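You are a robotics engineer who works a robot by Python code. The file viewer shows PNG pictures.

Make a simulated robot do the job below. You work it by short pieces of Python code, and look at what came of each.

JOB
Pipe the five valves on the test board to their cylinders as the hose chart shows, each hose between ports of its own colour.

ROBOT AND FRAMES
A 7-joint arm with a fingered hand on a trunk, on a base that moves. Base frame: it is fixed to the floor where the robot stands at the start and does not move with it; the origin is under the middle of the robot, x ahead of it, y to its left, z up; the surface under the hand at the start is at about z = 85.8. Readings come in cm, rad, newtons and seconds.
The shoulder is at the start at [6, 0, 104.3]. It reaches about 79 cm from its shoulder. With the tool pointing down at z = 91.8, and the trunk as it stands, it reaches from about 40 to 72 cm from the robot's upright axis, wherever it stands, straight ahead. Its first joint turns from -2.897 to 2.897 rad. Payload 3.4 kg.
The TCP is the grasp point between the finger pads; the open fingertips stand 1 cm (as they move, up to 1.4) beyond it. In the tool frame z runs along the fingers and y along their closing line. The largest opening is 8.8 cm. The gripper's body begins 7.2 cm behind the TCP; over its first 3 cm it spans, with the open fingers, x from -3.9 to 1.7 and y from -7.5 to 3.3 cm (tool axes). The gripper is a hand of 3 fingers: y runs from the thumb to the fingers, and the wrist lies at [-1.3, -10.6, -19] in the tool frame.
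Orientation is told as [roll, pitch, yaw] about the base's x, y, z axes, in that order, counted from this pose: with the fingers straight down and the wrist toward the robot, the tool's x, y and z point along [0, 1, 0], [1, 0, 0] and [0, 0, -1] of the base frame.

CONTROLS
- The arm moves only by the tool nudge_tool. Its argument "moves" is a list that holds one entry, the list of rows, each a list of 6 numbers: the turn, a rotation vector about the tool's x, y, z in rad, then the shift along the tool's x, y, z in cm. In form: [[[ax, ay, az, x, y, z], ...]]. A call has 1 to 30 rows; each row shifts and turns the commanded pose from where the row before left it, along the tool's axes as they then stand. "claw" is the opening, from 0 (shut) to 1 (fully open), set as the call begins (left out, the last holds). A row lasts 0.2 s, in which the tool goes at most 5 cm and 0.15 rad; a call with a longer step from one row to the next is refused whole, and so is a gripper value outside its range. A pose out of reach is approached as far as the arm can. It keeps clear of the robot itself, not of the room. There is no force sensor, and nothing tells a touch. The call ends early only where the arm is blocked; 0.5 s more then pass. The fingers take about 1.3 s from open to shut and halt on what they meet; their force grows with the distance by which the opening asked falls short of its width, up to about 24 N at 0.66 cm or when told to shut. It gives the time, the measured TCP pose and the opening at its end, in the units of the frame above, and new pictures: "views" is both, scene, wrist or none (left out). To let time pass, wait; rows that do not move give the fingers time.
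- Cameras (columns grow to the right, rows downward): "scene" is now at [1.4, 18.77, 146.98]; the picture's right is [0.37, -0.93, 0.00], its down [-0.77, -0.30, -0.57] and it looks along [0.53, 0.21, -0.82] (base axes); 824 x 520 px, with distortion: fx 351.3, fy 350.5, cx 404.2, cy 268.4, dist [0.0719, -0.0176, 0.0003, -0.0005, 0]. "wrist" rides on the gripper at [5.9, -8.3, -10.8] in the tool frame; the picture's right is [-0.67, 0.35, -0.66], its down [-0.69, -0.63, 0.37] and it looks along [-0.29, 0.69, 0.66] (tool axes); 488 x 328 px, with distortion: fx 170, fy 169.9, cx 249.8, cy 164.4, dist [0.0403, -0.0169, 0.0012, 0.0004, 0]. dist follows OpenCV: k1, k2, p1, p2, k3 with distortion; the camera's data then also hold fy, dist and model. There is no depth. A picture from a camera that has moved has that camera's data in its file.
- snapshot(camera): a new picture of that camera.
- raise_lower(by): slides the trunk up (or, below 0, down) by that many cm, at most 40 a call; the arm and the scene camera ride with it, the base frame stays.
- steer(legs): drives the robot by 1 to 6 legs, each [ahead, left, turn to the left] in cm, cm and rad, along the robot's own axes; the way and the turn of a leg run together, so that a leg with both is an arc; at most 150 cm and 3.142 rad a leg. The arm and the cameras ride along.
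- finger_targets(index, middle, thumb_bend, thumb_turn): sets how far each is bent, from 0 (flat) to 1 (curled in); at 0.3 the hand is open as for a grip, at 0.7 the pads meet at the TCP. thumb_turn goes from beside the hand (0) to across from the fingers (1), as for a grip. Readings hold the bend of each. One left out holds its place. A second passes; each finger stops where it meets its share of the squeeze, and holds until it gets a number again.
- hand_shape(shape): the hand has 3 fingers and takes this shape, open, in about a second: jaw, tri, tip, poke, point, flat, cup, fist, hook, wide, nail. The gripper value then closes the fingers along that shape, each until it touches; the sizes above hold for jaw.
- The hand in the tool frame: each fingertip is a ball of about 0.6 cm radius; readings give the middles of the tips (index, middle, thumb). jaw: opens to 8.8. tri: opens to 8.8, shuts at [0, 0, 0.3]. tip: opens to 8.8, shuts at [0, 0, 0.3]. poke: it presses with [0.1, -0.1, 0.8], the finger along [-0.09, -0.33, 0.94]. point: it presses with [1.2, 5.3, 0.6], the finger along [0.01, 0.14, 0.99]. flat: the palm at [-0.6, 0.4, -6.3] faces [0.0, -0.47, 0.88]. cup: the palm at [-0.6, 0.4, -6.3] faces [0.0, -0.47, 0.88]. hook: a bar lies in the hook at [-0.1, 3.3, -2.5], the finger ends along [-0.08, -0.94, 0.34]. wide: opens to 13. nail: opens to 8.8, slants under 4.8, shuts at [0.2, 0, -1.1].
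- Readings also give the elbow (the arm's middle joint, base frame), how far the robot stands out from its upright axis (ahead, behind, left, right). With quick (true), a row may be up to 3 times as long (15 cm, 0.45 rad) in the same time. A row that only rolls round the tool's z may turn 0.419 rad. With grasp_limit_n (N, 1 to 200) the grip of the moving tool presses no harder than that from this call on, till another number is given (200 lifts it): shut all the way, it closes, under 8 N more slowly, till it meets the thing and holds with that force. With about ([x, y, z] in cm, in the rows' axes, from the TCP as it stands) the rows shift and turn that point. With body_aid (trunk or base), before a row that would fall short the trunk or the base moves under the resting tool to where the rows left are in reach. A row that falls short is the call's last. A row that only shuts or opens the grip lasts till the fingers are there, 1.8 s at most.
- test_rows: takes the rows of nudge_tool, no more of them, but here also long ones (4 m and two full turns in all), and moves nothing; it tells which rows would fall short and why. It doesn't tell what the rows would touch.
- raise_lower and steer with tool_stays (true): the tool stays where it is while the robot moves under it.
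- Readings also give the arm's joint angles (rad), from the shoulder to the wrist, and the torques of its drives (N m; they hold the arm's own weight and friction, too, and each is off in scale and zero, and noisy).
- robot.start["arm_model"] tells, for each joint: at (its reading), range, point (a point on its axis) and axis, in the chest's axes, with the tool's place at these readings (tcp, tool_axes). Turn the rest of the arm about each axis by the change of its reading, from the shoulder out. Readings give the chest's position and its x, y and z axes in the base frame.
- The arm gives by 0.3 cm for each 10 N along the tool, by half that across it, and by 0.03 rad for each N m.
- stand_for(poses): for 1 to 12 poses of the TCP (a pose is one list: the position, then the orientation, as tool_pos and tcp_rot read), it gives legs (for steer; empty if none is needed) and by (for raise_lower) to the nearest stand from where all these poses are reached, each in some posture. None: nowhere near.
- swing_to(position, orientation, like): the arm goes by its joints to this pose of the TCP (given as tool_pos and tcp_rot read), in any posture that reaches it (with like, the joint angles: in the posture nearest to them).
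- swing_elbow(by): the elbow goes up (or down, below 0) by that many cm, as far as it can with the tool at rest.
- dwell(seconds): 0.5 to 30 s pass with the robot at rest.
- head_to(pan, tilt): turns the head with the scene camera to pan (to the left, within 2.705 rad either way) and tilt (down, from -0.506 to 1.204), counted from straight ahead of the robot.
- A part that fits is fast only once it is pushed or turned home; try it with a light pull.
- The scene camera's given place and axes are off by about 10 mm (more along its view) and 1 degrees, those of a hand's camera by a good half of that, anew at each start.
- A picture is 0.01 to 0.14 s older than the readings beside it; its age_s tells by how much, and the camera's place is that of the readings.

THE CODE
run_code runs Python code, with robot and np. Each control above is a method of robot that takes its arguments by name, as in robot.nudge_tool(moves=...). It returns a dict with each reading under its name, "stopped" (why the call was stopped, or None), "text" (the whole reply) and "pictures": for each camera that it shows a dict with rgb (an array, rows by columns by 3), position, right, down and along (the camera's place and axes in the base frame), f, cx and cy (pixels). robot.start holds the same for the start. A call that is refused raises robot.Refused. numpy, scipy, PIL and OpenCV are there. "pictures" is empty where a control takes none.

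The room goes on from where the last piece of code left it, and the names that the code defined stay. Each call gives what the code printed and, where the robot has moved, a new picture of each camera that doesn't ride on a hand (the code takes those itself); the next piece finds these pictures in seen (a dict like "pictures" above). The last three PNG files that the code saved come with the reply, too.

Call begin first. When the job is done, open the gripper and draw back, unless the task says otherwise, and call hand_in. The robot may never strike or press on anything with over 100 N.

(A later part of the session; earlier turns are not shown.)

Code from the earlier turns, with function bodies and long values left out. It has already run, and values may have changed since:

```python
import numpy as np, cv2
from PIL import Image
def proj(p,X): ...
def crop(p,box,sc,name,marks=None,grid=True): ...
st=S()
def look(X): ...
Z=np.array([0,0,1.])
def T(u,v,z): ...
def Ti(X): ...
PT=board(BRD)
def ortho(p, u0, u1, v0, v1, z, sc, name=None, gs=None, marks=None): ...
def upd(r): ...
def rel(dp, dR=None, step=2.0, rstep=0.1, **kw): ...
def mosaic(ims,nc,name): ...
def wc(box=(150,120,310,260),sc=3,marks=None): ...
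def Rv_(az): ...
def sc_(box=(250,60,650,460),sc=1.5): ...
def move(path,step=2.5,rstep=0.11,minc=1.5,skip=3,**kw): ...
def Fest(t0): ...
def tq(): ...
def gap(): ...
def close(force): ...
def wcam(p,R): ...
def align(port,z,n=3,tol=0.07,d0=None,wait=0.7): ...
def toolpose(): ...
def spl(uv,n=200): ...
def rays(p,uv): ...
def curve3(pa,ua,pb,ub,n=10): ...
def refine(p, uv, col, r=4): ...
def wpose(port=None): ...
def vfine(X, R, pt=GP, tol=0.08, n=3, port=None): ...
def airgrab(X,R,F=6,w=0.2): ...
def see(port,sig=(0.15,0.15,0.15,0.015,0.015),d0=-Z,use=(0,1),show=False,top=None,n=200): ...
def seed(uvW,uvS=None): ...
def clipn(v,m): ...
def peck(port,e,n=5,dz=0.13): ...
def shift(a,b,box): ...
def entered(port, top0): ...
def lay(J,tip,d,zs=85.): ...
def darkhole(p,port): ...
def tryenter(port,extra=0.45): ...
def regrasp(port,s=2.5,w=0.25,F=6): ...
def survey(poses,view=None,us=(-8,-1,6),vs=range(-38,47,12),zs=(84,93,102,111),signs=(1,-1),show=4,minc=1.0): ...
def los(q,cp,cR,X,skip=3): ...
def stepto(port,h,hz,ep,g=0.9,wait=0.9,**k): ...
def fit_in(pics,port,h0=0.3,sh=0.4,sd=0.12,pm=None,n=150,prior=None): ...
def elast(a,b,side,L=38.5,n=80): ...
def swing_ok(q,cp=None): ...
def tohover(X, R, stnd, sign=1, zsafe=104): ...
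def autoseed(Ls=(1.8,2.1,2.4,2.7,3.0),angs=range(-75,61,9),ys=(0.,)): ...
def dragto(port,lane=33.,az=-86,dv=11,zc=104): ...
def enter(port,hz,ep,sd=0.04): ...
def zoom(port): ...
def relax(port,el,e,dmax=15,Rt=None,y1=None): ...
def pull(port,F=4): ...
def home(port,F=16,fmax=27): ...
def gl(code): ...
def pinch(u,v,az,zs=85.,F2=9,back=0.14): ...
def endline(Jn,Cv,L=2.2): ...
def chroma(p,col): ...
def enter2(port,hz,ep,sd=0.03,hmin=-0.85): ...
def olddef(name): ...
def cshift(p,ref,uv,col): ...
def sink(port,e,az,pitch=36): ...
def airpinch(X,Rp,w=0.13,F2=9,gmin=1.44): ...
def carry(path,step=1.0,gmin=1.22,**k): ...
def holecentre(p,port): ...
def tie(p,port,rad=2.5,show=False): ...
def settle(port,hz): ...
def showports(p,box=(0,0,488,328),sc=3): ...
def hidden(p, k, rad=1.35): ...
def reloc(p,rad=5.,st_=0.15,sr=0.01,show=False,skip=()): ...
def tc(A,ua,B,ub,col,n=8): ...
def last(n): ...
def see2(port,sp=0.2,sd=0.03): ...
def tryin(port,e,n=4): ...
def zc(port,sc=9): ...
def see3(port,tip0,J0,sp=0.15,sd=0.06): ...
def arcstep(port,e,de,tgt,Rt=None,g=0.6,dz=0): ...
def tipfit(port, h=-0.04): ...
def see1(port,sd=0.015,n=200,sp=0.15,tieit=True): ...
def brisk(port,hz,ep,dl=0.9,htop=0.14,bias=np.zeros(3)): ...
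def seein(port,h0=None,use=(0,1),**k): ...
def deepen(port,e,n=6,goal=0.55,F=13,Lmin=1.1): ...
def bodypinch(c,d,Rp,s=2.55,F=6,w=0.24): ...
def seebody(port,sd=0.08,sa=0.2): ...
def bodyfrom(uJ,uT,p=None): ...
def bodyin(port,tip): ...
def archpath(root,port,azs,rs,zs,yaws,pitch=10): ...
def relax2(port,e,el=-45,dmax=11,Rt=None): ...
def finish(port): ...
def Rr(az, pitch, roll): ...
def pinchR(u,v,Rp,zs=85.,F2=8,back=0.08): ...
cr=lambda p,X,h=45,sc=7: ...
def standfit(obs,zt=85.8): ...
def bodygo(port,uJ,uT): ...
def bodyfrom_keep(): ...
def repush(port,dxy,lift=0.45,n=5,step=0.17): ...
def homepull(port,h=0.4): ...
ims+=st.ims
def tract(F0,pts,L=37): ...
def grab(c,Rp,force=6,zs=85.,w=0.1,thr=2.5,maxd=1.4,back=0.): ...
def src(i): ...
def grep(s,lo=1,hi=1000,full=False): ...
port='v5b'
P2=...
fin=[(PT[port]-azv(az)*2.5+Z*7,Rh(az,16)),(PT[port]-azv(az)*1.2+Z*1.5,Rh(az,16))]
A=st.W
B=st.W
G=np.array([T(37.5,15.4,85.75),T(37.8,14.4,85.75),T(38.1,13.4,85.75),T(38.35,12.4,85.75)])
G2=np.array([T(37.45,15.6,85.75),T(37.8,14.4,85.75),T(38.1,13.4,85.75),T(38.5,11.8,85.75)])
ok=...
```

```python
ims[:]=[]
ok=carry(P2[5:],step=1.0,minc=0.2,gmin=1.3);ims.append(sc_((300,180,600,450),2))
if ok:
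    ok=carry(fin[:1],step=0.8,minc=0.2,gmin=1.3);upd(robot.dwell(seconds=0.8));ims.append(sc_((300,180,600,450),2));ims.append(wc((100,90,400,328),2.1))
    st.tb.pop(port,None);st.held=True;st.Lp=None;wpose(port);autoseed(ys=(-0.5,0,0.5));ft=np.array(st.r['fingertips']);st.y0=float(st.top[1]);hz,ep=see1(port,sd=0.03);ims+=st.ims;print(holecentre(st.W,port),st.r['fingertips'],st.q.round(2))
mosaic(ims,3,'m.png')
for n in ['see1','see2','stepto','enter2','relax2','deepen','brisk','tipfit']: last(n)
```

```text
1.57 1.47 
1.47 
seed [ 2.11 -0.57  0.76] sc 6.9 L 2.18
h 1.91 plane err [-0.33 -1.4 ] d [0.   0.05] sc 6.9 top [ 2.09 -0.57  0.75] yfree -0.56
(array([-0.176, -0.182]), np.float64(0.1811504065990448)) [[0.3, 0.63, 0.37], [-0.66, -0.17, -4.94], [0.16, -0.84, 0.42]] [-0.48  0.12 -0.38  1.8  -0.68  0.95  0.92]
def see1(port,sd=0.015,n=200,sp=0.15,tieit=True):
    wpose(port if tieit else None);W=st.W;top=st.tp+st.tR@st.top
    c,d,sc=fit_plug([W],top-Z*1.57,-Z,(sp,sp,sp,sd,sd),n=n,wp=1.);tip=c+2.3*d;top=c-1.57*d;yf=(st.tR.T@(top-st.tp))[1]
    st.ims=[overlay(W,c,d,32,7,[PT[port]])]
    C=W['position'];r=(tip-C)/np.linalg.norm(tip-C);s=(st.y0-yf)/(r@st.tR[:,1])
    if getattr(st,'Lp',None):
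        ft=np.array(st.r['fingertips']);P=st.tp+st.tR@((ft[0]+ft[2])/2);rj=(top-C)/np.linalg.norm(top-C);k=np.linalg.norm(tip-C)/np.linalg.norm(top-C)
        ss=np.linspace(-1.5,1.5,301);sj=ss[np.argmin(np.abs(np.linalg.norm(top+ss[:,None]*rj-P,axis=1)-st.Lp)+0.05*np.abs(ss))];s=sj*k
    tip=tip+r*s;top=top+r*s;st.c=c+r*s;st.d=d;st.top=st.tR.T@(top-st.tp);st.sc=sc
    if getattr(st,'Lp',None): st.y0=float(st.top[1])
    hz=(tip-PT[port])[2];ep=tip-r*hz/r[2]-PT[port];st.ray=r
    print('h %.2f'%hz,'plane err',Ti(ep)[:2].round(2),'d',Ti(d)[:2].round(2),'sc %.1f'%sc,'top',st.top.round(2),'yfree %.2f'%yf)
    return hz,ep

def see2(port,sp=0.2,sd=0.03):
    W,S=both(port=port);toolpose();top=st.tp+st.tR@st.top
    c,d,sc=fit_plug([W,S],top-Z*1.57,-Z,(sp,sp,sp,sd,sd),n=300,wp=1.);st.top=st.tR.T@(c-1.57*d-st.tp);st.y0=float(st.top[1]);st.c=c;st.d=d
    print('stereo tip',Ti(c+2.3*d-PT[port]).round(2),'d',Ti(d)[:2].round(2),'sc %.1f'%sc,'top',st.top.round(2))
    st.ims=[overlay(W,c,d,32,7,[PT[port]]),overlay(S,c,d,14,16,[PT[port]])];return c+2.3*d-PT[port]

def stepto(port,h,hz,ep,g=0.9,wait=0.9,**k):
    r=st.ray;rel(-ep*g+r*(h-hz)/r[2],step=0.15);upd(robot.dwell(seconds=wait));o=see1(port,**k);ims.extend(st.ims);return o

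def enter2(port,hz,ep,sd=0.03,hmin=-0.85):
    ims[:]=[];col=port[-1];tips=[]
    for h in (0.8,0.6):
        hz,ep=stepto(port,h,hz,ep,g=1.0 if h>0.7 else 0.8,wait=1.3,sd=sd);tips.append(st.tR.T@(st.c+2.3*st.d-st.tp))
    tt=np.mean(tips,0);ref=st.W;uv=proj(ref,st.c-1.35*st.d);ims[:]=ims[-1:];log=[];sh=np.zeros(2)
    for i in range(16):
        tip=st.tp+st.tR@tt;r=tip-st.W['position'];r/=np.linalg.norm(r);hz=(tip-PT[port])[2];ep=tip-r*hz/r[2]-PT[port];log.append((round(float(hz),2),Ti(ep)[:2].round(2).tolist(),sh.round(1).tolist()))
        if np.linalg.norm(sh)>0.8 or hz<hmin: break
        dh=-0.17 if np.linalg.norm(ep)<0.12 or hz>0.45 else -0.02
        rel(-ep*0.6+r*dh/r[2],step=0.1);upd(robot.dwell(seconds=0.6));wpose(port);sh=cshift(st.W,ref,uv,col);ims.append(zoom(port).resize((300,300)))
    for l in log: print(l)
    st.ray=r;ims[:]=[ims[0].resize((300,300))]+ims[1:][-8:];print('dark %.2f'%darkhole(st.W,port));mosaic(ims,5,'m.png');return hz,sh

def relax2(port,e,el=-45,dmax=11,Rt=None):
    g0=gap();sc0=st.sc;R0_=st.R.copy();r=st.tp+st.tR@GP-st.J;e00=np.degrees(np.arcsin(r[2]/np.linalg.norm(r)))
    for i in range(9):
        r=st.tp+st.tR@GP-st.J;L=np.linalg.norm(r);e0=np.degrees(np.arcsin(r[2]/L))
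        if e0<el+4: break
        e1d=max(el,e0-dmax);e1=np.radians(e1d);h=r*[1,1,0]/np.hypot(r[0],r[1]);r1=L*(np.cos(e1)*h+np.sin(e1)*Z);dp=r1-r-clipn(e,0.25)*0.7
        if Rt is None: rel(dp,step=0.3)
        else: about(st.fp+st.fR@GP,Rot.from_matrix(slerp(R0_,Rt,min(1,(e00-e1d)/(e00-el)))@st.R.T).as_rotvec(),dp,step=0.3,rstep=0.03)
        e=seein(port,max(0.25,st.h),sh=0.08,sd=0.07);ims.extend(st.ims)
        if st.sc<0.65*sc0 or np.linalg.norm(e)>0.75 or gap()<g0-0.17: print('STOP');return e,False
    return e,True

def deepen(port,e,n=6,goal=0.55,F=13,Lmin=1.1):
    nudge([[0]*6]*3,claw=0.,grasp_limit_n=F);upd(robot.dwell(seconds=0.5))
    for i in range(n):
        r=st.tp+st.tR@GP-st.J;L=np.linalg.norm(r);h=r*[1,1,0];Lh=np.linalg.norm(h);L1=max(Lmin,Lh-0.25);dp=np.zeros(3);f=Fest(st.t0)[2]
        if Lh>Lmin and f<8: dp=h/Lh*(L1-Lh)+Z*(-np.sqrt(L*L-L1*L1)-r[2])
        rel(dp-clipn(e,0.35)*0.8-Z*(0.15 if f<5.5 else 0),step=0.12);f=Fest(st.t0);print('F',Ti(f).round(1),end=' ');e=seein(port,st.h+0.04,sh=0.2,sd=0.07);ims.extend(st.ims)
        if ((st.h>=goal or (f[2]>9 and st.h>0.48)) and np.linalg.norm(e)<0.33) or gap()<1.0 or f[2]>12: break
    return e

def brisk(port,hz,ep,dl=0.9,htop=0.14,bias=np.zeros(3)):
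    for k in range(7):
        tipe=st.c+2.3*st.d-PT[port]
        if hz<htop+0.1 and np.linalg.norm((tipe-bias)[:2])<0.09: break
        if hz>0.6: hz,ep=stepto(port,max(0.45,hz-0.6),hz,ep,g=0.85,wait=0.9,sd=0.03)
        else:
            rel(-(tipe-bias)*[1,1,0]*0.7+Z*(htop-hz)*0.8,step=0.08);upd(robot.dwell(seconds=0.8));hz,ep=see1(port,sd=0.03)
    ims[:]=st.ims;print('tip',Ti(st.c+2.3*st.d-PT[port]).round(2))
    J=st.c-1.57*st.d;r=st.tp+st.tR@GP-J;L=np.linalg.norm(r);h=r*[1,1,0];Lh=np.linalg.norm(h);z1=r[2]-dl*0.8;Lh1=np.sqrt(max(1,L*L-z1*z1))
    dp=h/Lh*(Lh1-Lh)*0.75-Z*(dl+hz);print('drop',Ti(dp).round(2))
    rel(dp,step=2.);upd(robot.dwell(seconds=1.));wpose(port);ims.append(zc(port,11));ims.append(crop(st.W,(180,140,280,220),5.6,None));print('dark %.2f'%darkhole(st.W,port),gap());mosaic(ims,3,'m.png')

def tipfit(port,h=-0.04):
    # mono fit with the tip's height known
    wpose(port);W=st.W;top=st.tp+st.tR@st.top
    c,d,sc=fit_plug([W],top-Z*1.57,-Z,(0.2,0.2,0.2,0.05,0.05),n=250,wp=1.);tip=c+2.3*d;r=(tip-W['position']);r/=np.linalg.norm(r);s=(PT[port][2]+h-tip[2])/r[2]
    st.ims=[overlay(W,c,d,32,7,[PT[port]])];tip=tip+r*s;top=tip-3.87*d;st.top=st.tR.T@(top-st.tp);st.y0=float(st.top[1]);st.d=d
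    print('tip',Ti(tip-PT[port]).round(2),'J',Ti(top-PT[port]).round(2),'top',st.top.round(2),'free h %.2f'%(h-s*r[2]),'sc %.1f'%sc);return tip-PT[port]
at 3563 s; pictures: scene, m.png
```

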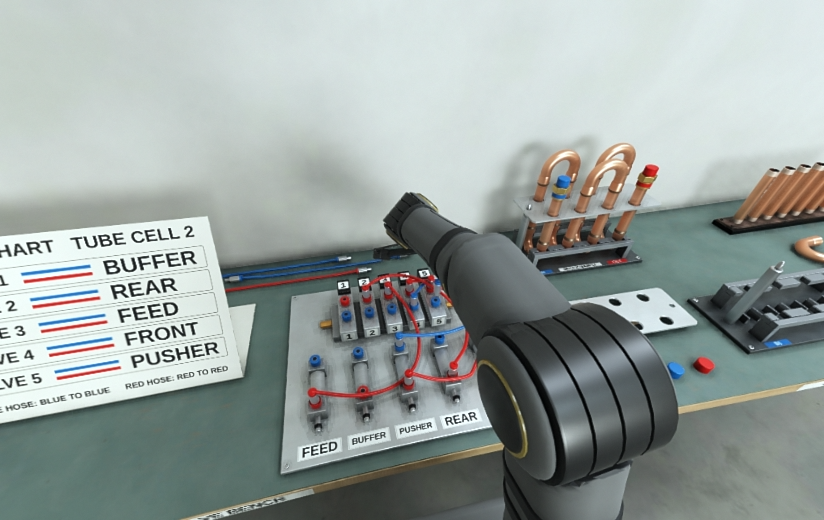

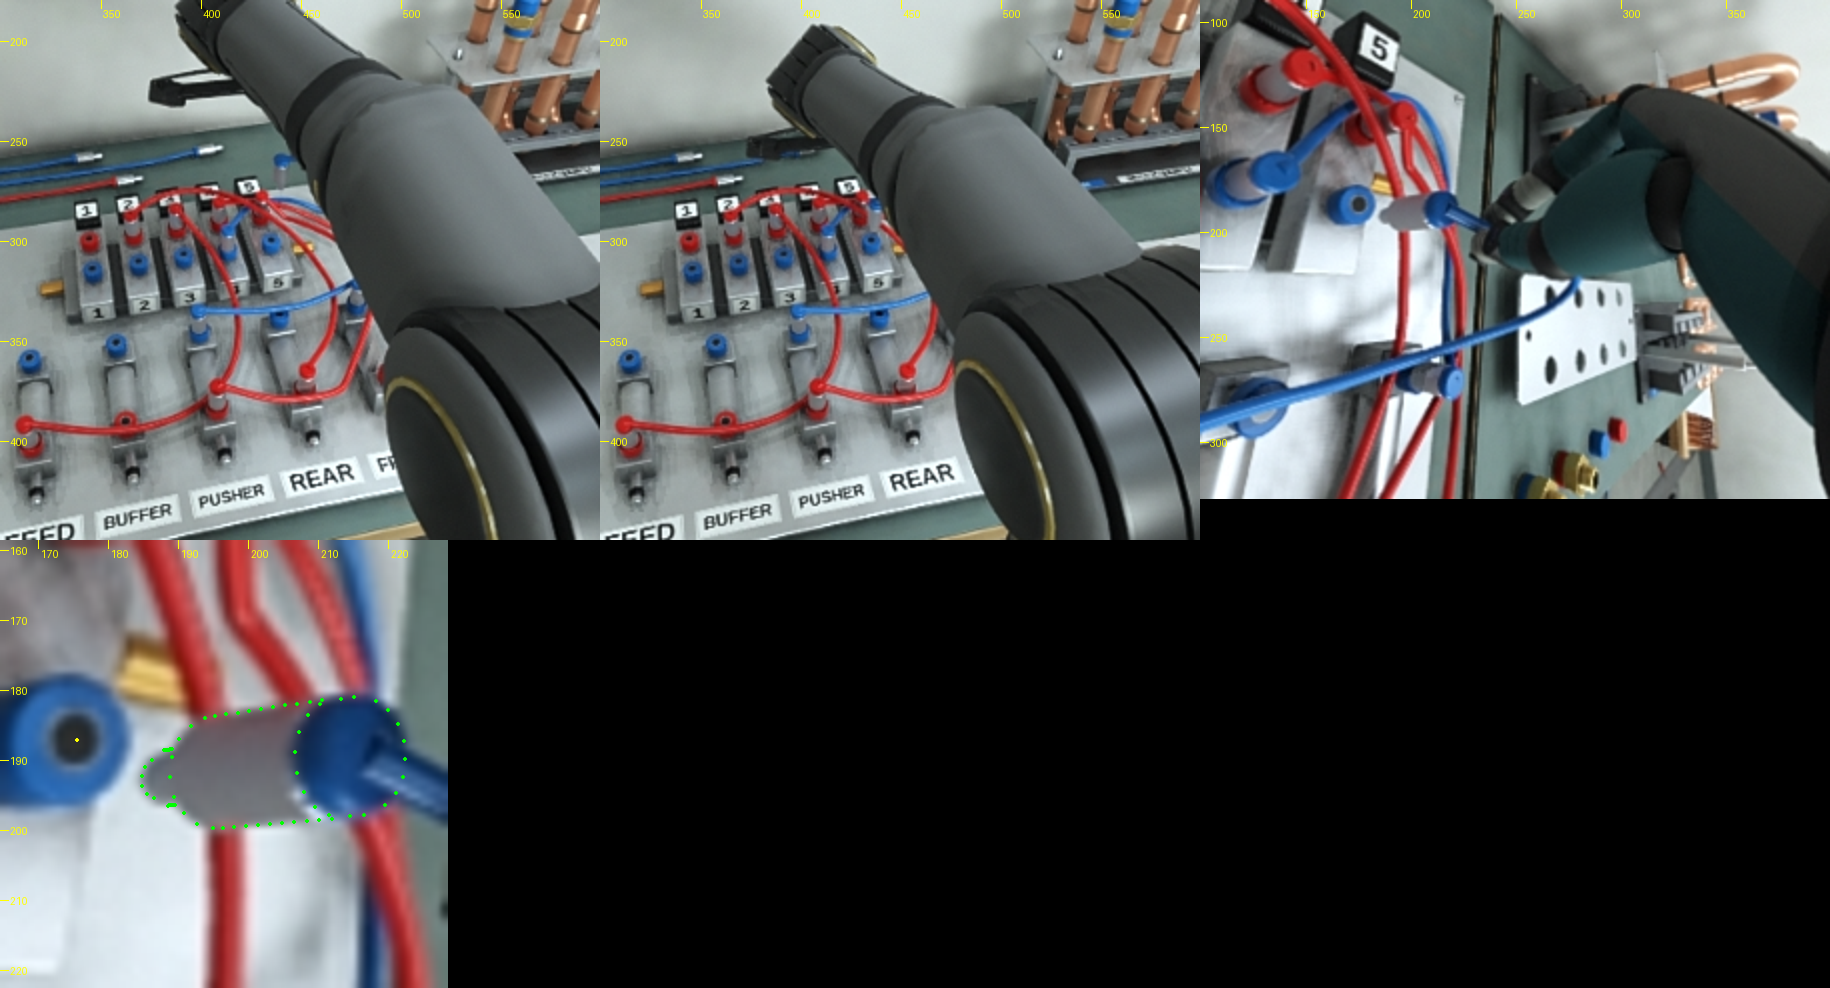

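```python
ims[:]=[];st.tb[port]=np.array([-0.18,-0.18]);hz,ep=stepto(port,1.8,hz,ep,g=1.0,wait=1.0,sd=0.03)
e=see2(port,0.25,0.03);ims+=st.ims;hz,ep=see1(port,sd=0.03)
hz,ep=stepto(port,1.0,hz,ep,g=1.0,wait=1.0,sd=0.03)
e=see2(port,0.2,0.03);ims+=st.ims;e=see2(port,0.2,0.03);ft=np.array(st.r['fingertips']);print(np.linalg.norm(st.top-(ft[0]+ft[2])/2));mosaic(ims,3,'m.png')
```

```text
h 1.93 plane err [-0.03  0.09] d [-0.03  0.1 ] sc 6.2 top [ 2.11 -0.57  0.69] yfree -0.46
stereo tip [-0.39  1.32  2.17] d [-0.01  0.01] sc 5.7 top [ 2.24 -0.79  0.36]
h 2.24 plane err [ 0.03 -0.13] d [-0.01  0.03] sc 6.3 top [ 2.2  -0.79  0.32] yfree -0.72
h 0.97 plane err [ 0.02 -0.04] d [-0.01  0.02] sc 6.3 top [ 2.2  -0.79  0.41] yfree -0.73
stereo tip [-0.17  0.63  0.99] d [-0.01  0.02] sc 5.9 top [ 2.21 -0.79  0.4 ]
stereo tip [-0.17  0.6   0.95] d [-0.01  0.02] sc 5.9 top [ 2.21 -0.78  0.44]
2.090572699330028
at 3571 s; pictures: scene, m.png
```

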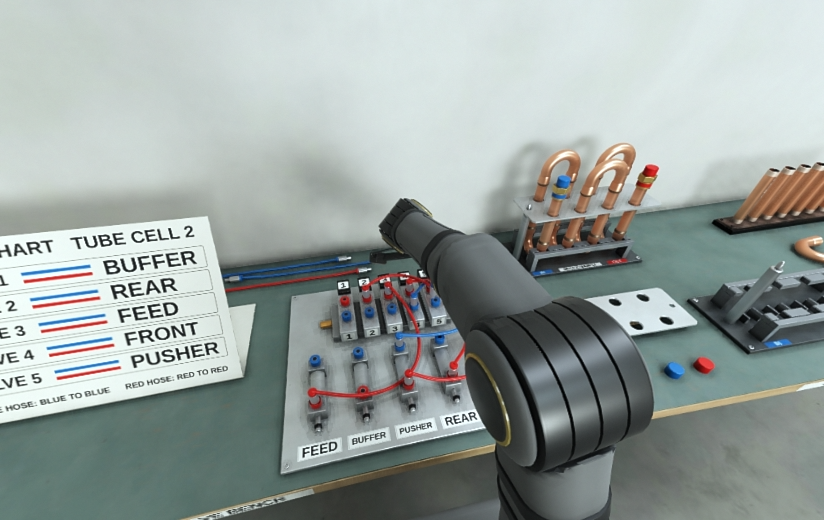

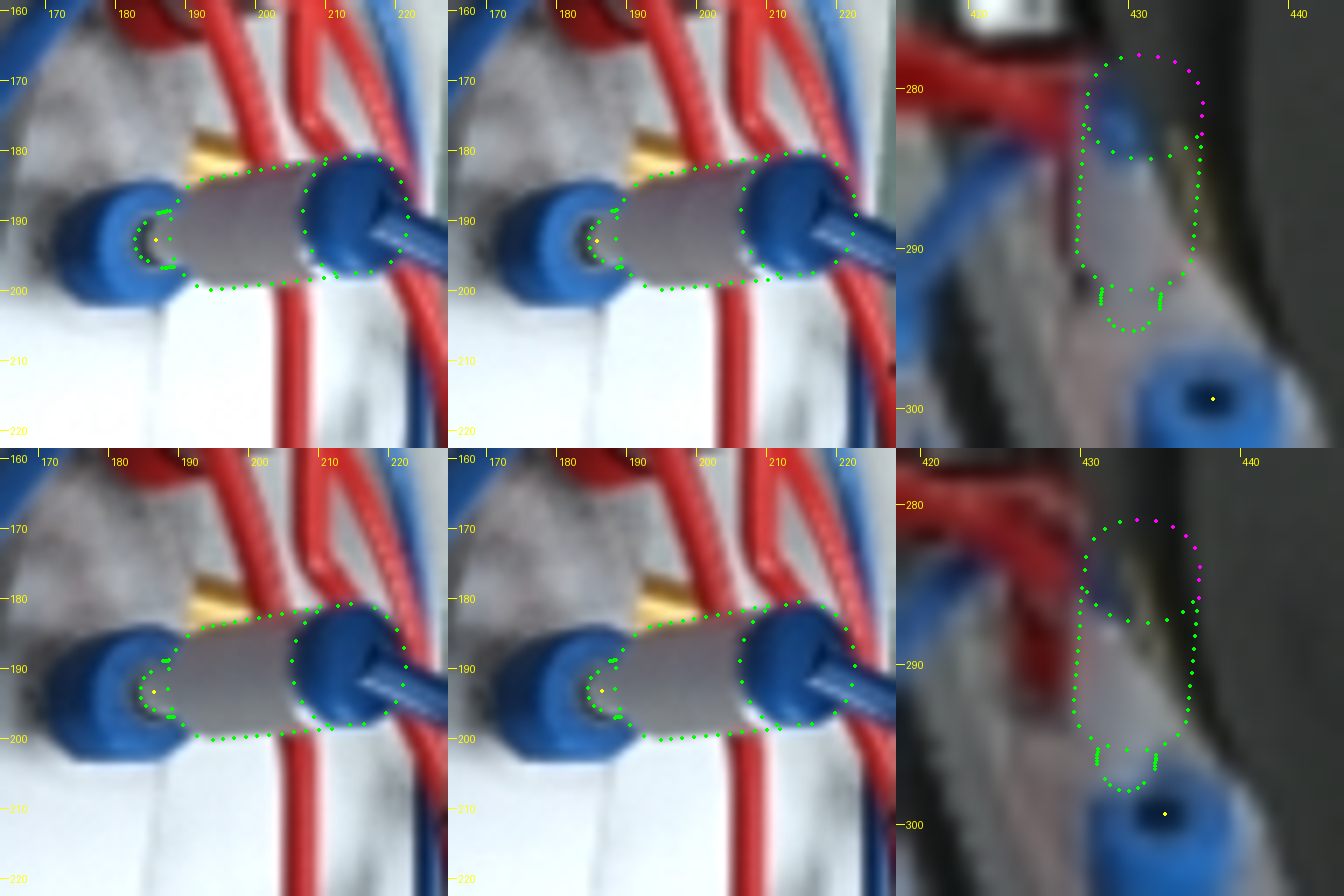

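```python
st.y0=-0.68;hz,ep=see1(port,sd=0.03);hz,sh=enter2(port,hz,ep,hmin=-0.9);ims0=list(ims);e=settle(port,hz);mosaic(ims0+[zc(port,7.5)]+st.ims,5,'m.png');st.held=False;seein(port,0.15,sh=0.2,sd=0.06);st.held=True
```

```text
h 0.79 plane err [ 0.   -0.04] d [-0.01  0.02] sc 6.3 top [ 2.16 -0.68  0.61] yfree -0.72
h 0.80 plane err [ 0.04 -0.05] d [-0.01  0.02] sc 6.3 top [ 2.16 -0.68  0.6 ] yfree -0.67
h 0.56 plane err [-0.06 -0.04] d [-0.01  0.02] sc 6.4 top [ 2.18 -0.68  0.62] yfree -0.70
(0.57, [-0.04, -0.05], [0.0, 0.0])
(0.5, [-0.03, -0.01], [0.0, 0.0])
(0.26, [0.03, 0.04], [0.1, 0.1])
(0.1, [0.02, 0.04], [0.0, 0.1])
(-0.04, [-0.02, -0.02], [-0.0, 0.1])
(-0.17, [0.02, 0.01], [-0.1, 0.1])
(-0.46, [0.05, 0.04], [0.6, 0.0])
(-0.53, [0.04, -0.05], [1.0, -0.0])
dark 0.00
depth 0.25 top off [ 0.11 -0.29] tool top [ 2.09 -0.72  0.18] pinch-J [-0.49 -2.07  0.44] gap 1.47 sc 290 dark 0.00
y0 -0.77
depth 0.26 top off [ 0.11 -0.3 ] tool top [ 2.09 -0.71  0.2 ] pinch-J [-0.5  -2.06  0.46] gap 1.47 sc 286 dark 0.00
at 3589 s; pictures: scene, m.png
```

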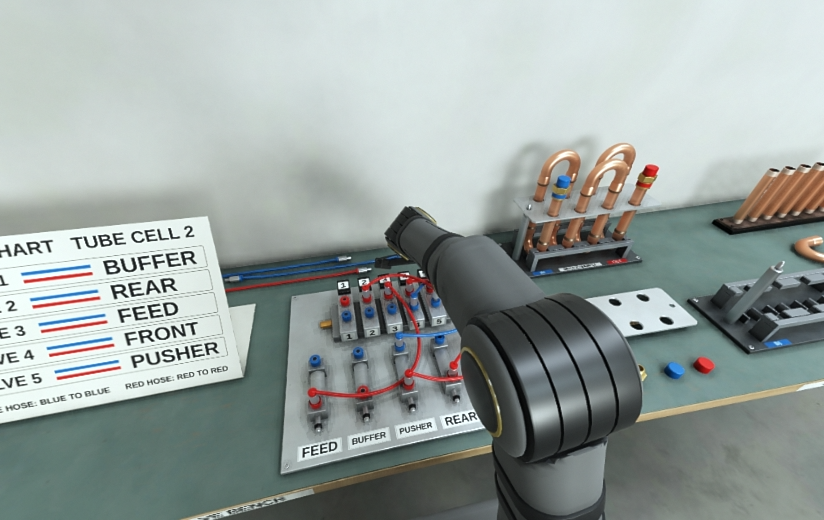

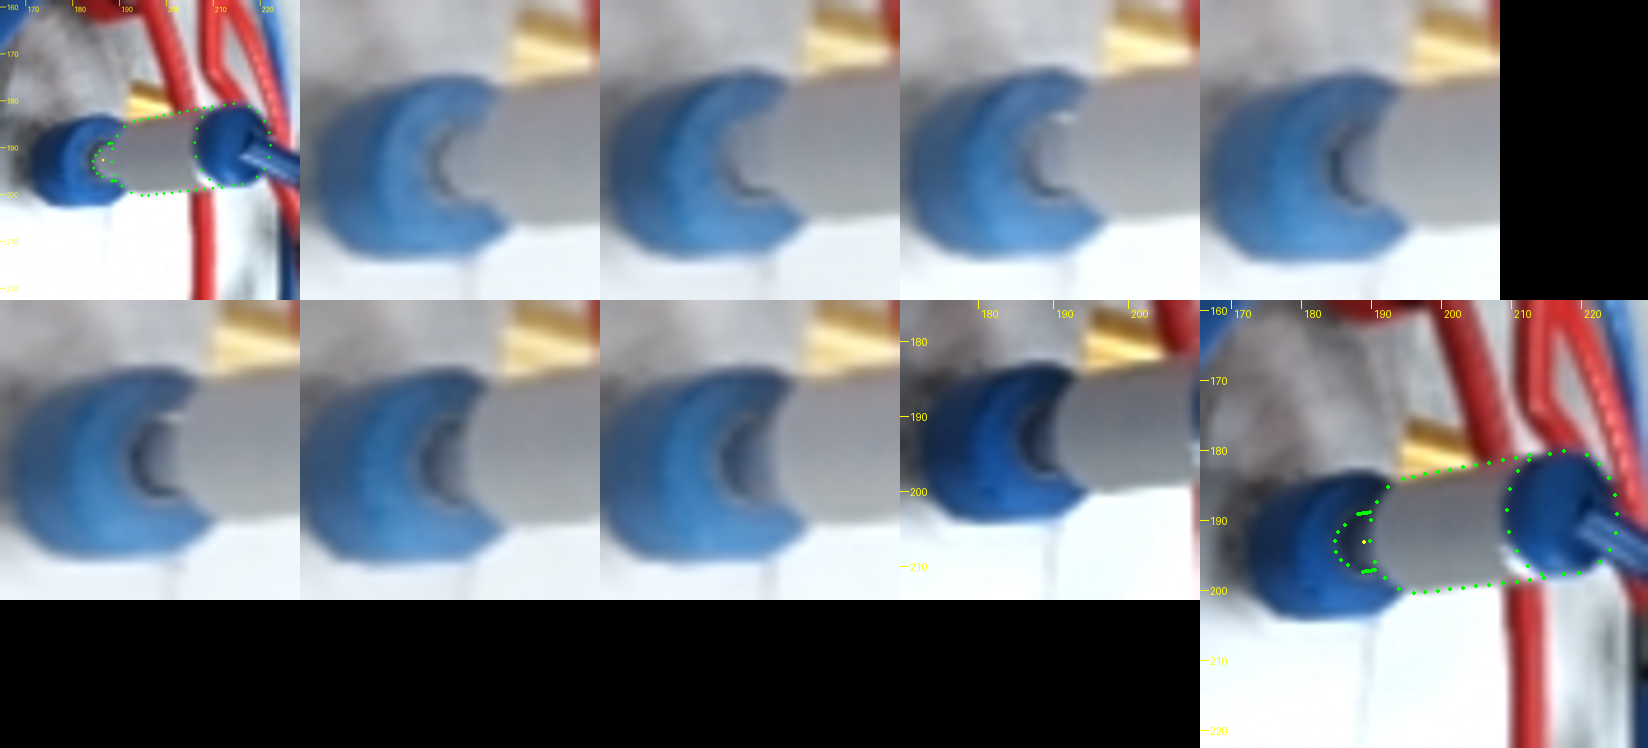

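```python
ims[:]=[];st.t0=tq();e=seein(port,0.25,sh=0.08,sd=0.06);e,ok=relax2(port,e,-42);print(ok,st.r['fingertips'])
if ok: e=deepen(port,e,n=6,F=11,Lmin=1.15)
mosaic(ims,5,'m.png')
```

```text
depth 0.26 top off [ 0.11 -0.28] tool top [ 2.1  -0.72  0.19] pinch-J [-0.49 -2.07  0.45] gap 1.47 sc 287 dark 0.00
depth 0.35 top off [ 0.04 -0.21] tool top [ 1.95 -0.77 -0.17] pinch-J [-0.43 -2.06  0.07] gap 1.47 sc 291 dark 0.00
depth 0.40 top off [-0.09 -0.08] tool top [ 1.74 -0.75 -0.51] pinch-J [-0.38 -1.96 -0.32] gap 1.47 sc 285 dark 0.00
depth 0.32 top off [-0.02 -0.03] tool top [ 1.57 -0.7  -0.89] pinch-J [-0.38 -1.88 -0.74] gap 1.47 sc 297 dark 0.00
depth 0.31 top off [ 0.05 -0.01] tool top [ 1.34 -0.59 -1.21] pinch-J [-0.4  -1.71 -1.1 ] gap 1.41 sc 275 dark 0.00
depth 0.20 top off [0.11 0.12] tool top [ 1.25 -0.56 -1.54] pinch-J [-0.43 -1.69 -1.44] gap 1.41 sc 267 dark 0.00
True [[0.3, 0.63, 0.37], [-0.66, -0.17, -4.94], [0.01, -0.78, 0.36]]
F [-0.4  0.2  4.9] depth 0.02 top off [0.03 0.2 ] tool top [ 0.98 -0.57 -2.03] pinch-J [-0.35 -1.6  -1.99] gap 1.34 sc 247 dark 0.00
F [-0.3  0.4  6. ] depth -0.04 top off [0.   0.38] tool top [ 0.87 -0.62 -2.32] pinch-J [-0.3 -1.6 -2.3] gap 1.28 sc 225 dark 0.06
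F [-0.7  0.7  7. ] depth 0.09 top off [-0.03  0.15] tool top [ 0.73 -0.57 -2.32] pinch-J [-0.26 -1.47 -2.33] gap 1.28 sc 221 dark 0.16
F [-0.6  0.3  6.9] depth 0.26 top off [0.04 0.51] tool top [ 0.92 -0.7  -2.29] pinch-J [-0.24 -1.68 -2.26] gap 1.28 sc 233 dark 0.16
F [0.3 0.6 6.1] depth 0.32 top off [0.06 0.46] tool top [ 0.87 -0.63 -2.22] pinch-J [-0.27 -1.58 -2.21] gap 1.48 sc 226 dark 0.25
F [-1.6  2.   9.5] depth 0.19 top off [-0.04  0.21] tool top [ 0.6  -0.61 -2.42] pinch-J [-0.17 -1.4  -2.46] gap 1.48 sc 208 dark 0.34
at 3599 s; pictures: scene, m.png
```

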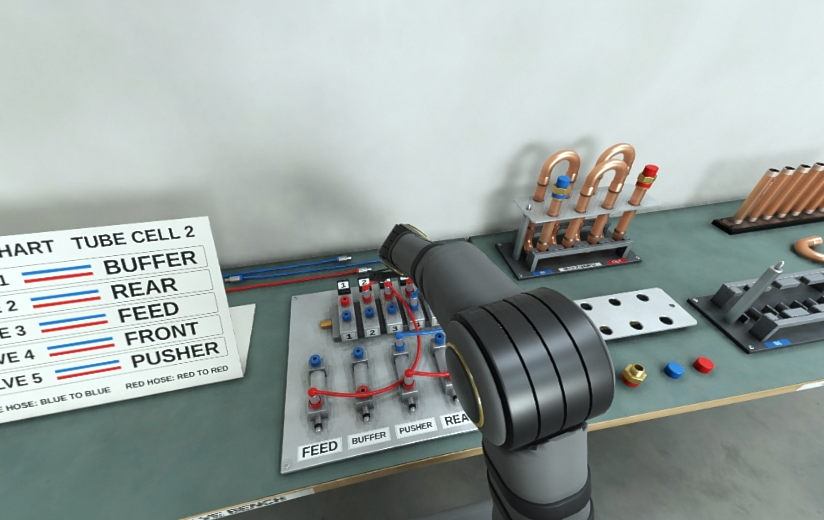

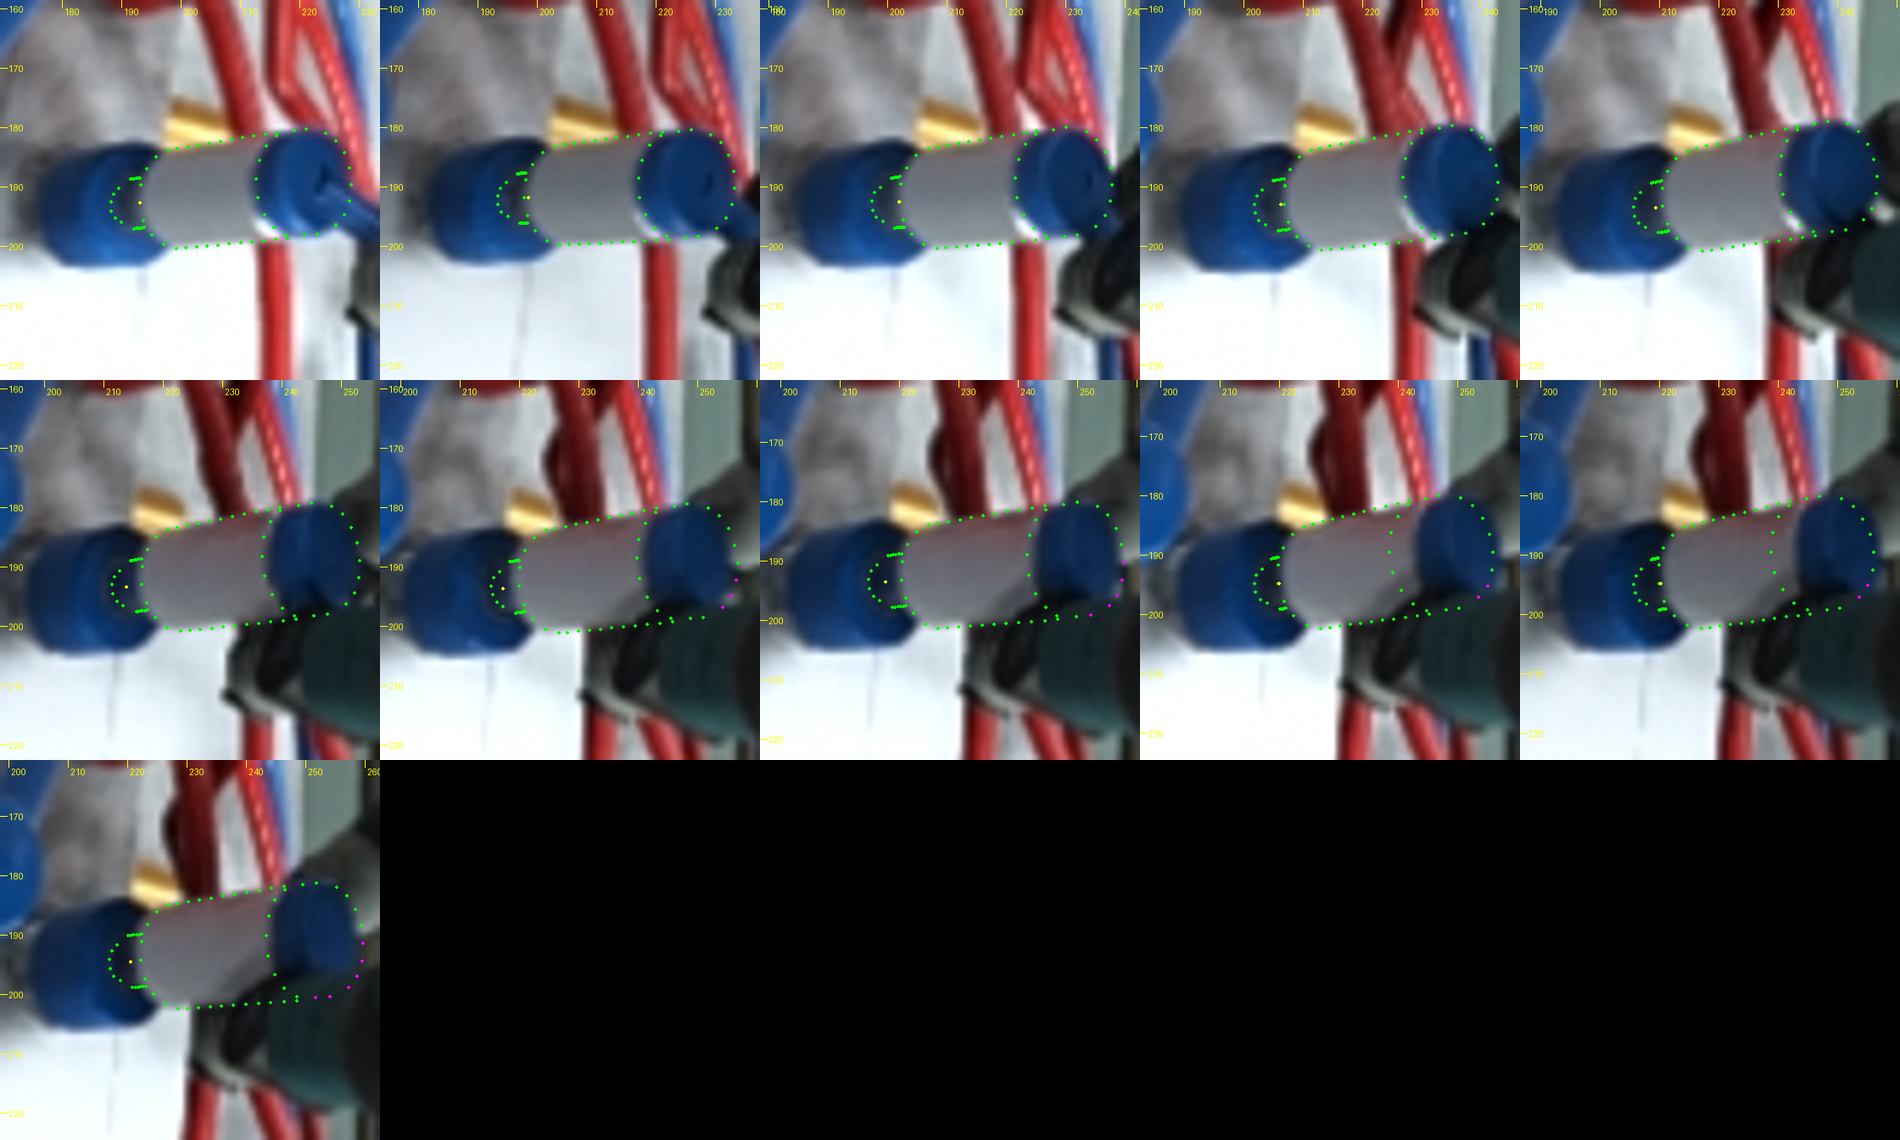

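```python
st.held=False;ims[:]=[]
for h0,sd in ((0.3,0.1),(0.55,0.12)):
    e=seein(port,h0,sh=0.25,sd=sd);ims+=st.ims
print(Ti(Fest(st.t0)).round(1),st.r['fingertips'])
m=proj(st.W,np.array([PT[port]+Z*h for h in (0,2.65,3.35,3.87)]))
im=crop(st.W,(195,165,275,220),12,None,marks=m);im=Image.fromarray((255*(np.array(im)/255.)**0.6).astype(np.uint8))
mosaic(ims+[im],3,'m.png');last('fit_in')
```

```text
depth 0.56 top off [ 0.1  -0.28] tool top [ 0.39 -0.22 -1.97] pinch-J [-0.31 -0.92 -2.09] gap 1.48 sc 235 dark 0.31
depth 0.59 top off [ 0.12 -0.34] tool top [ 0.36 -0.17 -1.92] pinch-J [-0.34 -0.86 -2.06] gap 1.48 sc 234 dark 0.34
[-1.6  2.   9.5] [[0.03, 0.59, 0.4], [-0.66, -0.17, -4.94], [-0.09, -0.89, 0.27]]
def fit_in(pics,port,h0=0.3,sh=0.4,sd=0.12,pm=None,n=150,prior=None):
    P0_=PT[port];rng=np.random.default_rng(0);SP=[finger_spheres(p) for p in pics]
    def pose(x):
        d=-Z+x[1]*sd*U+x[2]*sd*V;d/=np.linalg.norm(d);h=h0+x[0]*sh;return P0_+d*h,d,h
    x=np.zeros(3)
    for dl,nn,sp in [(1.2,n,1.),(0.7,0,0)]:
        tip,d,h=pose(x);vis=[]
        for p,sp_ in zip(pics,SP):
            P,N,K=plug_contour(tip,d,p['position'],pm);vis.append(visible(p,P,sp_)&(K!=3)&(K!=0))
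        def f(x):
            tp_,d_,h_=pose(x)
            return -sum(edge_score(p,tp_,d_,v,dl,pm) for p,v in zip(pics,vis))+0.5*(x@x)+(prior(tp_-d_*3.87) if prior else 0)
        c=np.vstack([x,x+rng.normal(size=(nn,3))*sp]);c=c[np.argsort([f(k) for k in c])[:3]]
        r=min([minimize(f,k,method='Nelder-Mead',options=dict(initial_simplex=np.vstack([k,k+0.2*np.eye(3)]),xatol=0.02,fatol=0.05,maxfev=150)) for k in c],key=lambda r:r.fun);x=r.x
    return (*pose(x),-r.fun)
at 3599 s; pictures: m.png
```

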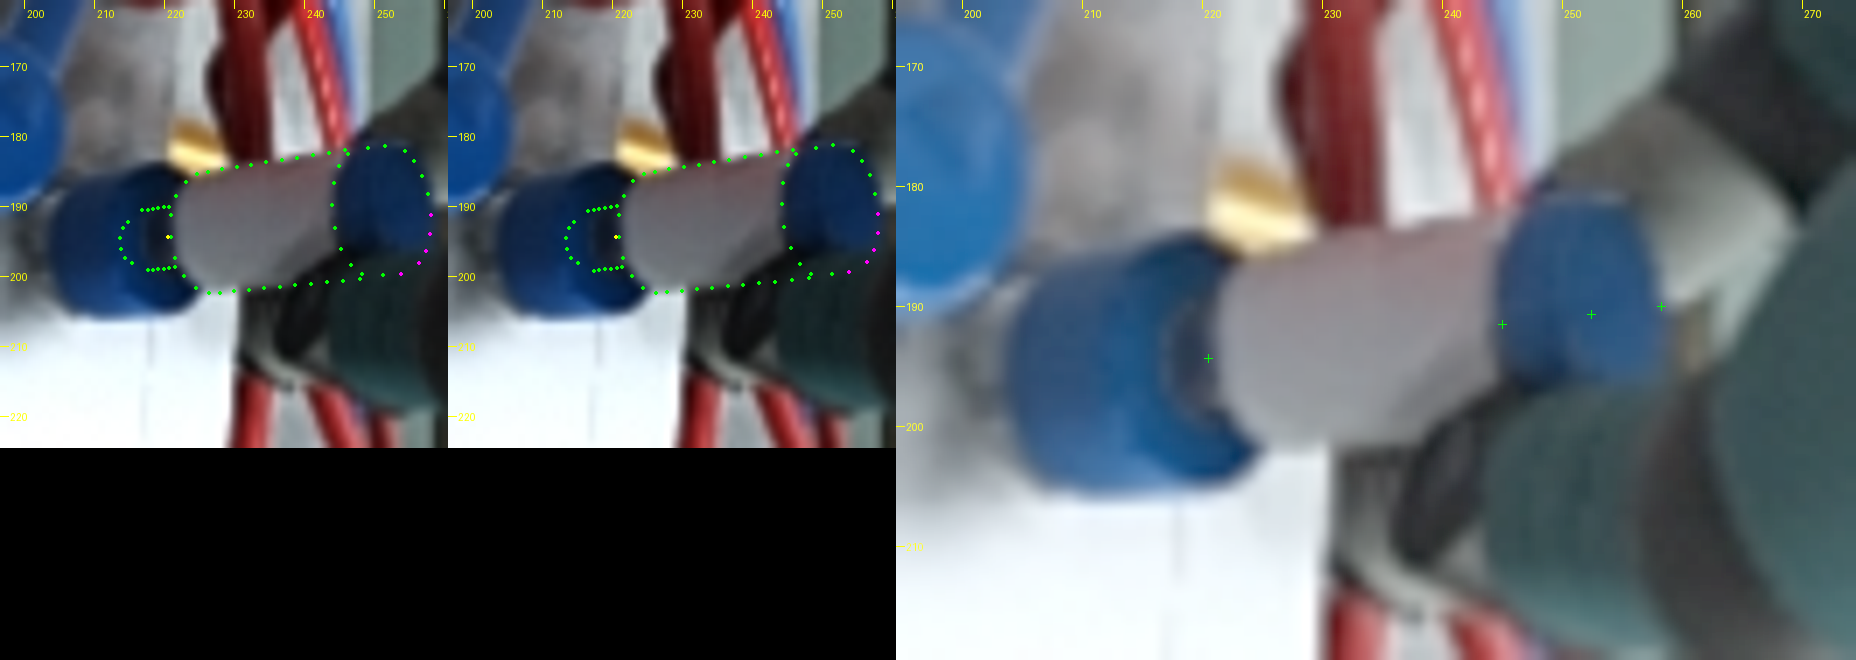

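```python
last('regrasp');rel(T(-0.03,0.1,0.05),step=0.1);finish(port)
```

```text
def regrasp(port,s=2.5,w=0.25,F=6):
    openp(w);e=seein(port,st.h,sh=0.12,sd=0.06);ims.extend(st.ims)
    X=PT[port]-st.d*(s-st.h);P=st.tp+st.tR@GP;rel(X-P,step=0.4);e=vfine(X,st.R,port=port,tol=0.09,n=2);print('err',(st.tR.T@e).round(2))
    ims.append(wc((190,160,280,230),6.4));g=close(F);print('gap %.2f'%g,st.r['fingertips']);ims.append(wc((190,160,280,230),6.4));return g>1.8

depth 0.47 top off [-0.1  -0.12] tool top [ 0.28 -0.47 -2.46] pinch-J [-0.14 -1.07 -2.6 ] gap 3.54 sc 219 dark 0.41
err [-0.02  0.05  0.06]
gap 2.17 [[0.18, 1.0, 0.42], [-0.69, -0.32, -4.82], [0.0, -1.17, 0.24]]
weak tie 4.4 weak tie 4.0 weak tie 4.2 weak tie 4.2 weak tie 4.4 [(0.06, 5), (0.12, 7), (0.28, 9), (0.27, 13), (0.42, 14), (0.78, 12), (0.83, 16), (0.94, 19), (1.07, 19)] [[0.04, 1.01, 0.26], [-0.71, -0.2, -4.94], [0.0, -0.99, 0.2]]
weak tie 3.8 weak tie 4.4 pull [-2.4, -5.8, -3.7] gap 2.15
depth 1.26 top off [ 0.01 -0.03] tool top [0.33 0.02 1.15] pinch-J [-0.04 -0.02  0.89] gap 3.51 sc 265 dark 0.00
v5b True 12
at 3626 s; pictures: scene, m.png
```

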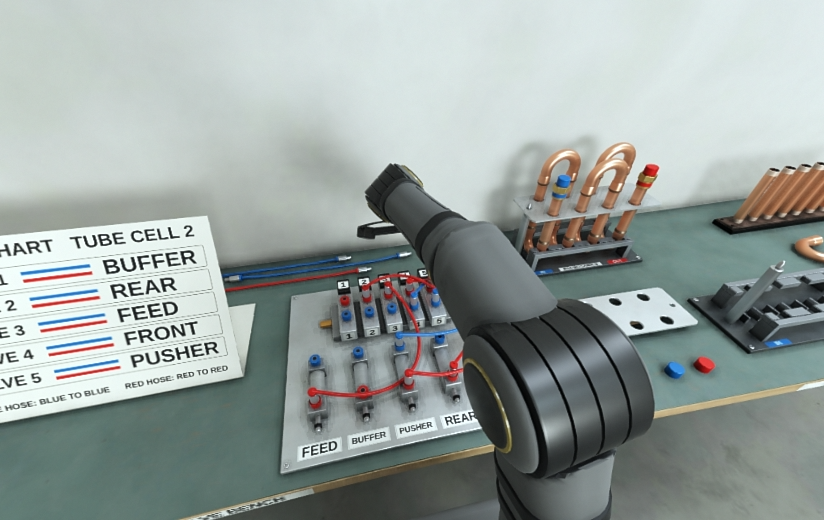

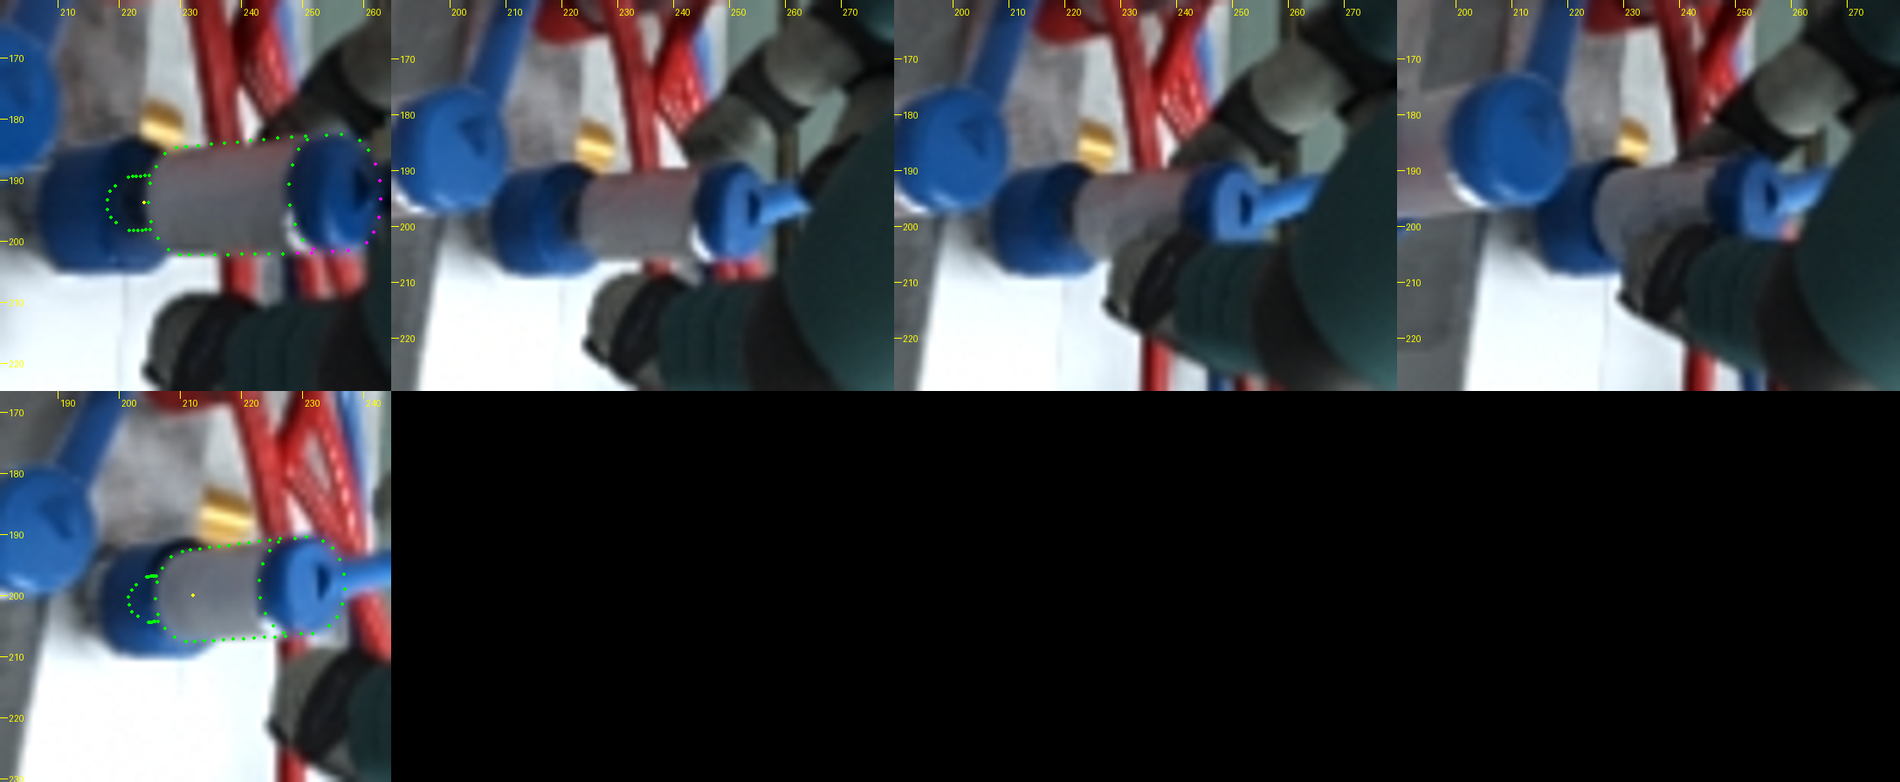

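```python
a=wc((0,0,488,328),2.4);look(T(45,-28,92));b=sc_((280,160,580,430),2.7);mosaic([a,b],2,'m.png');print(Ti(st.p))
```

```text
[ 52.106 -30.729 102.45 ]
at 3627 s; pictures: scene, m.png
```

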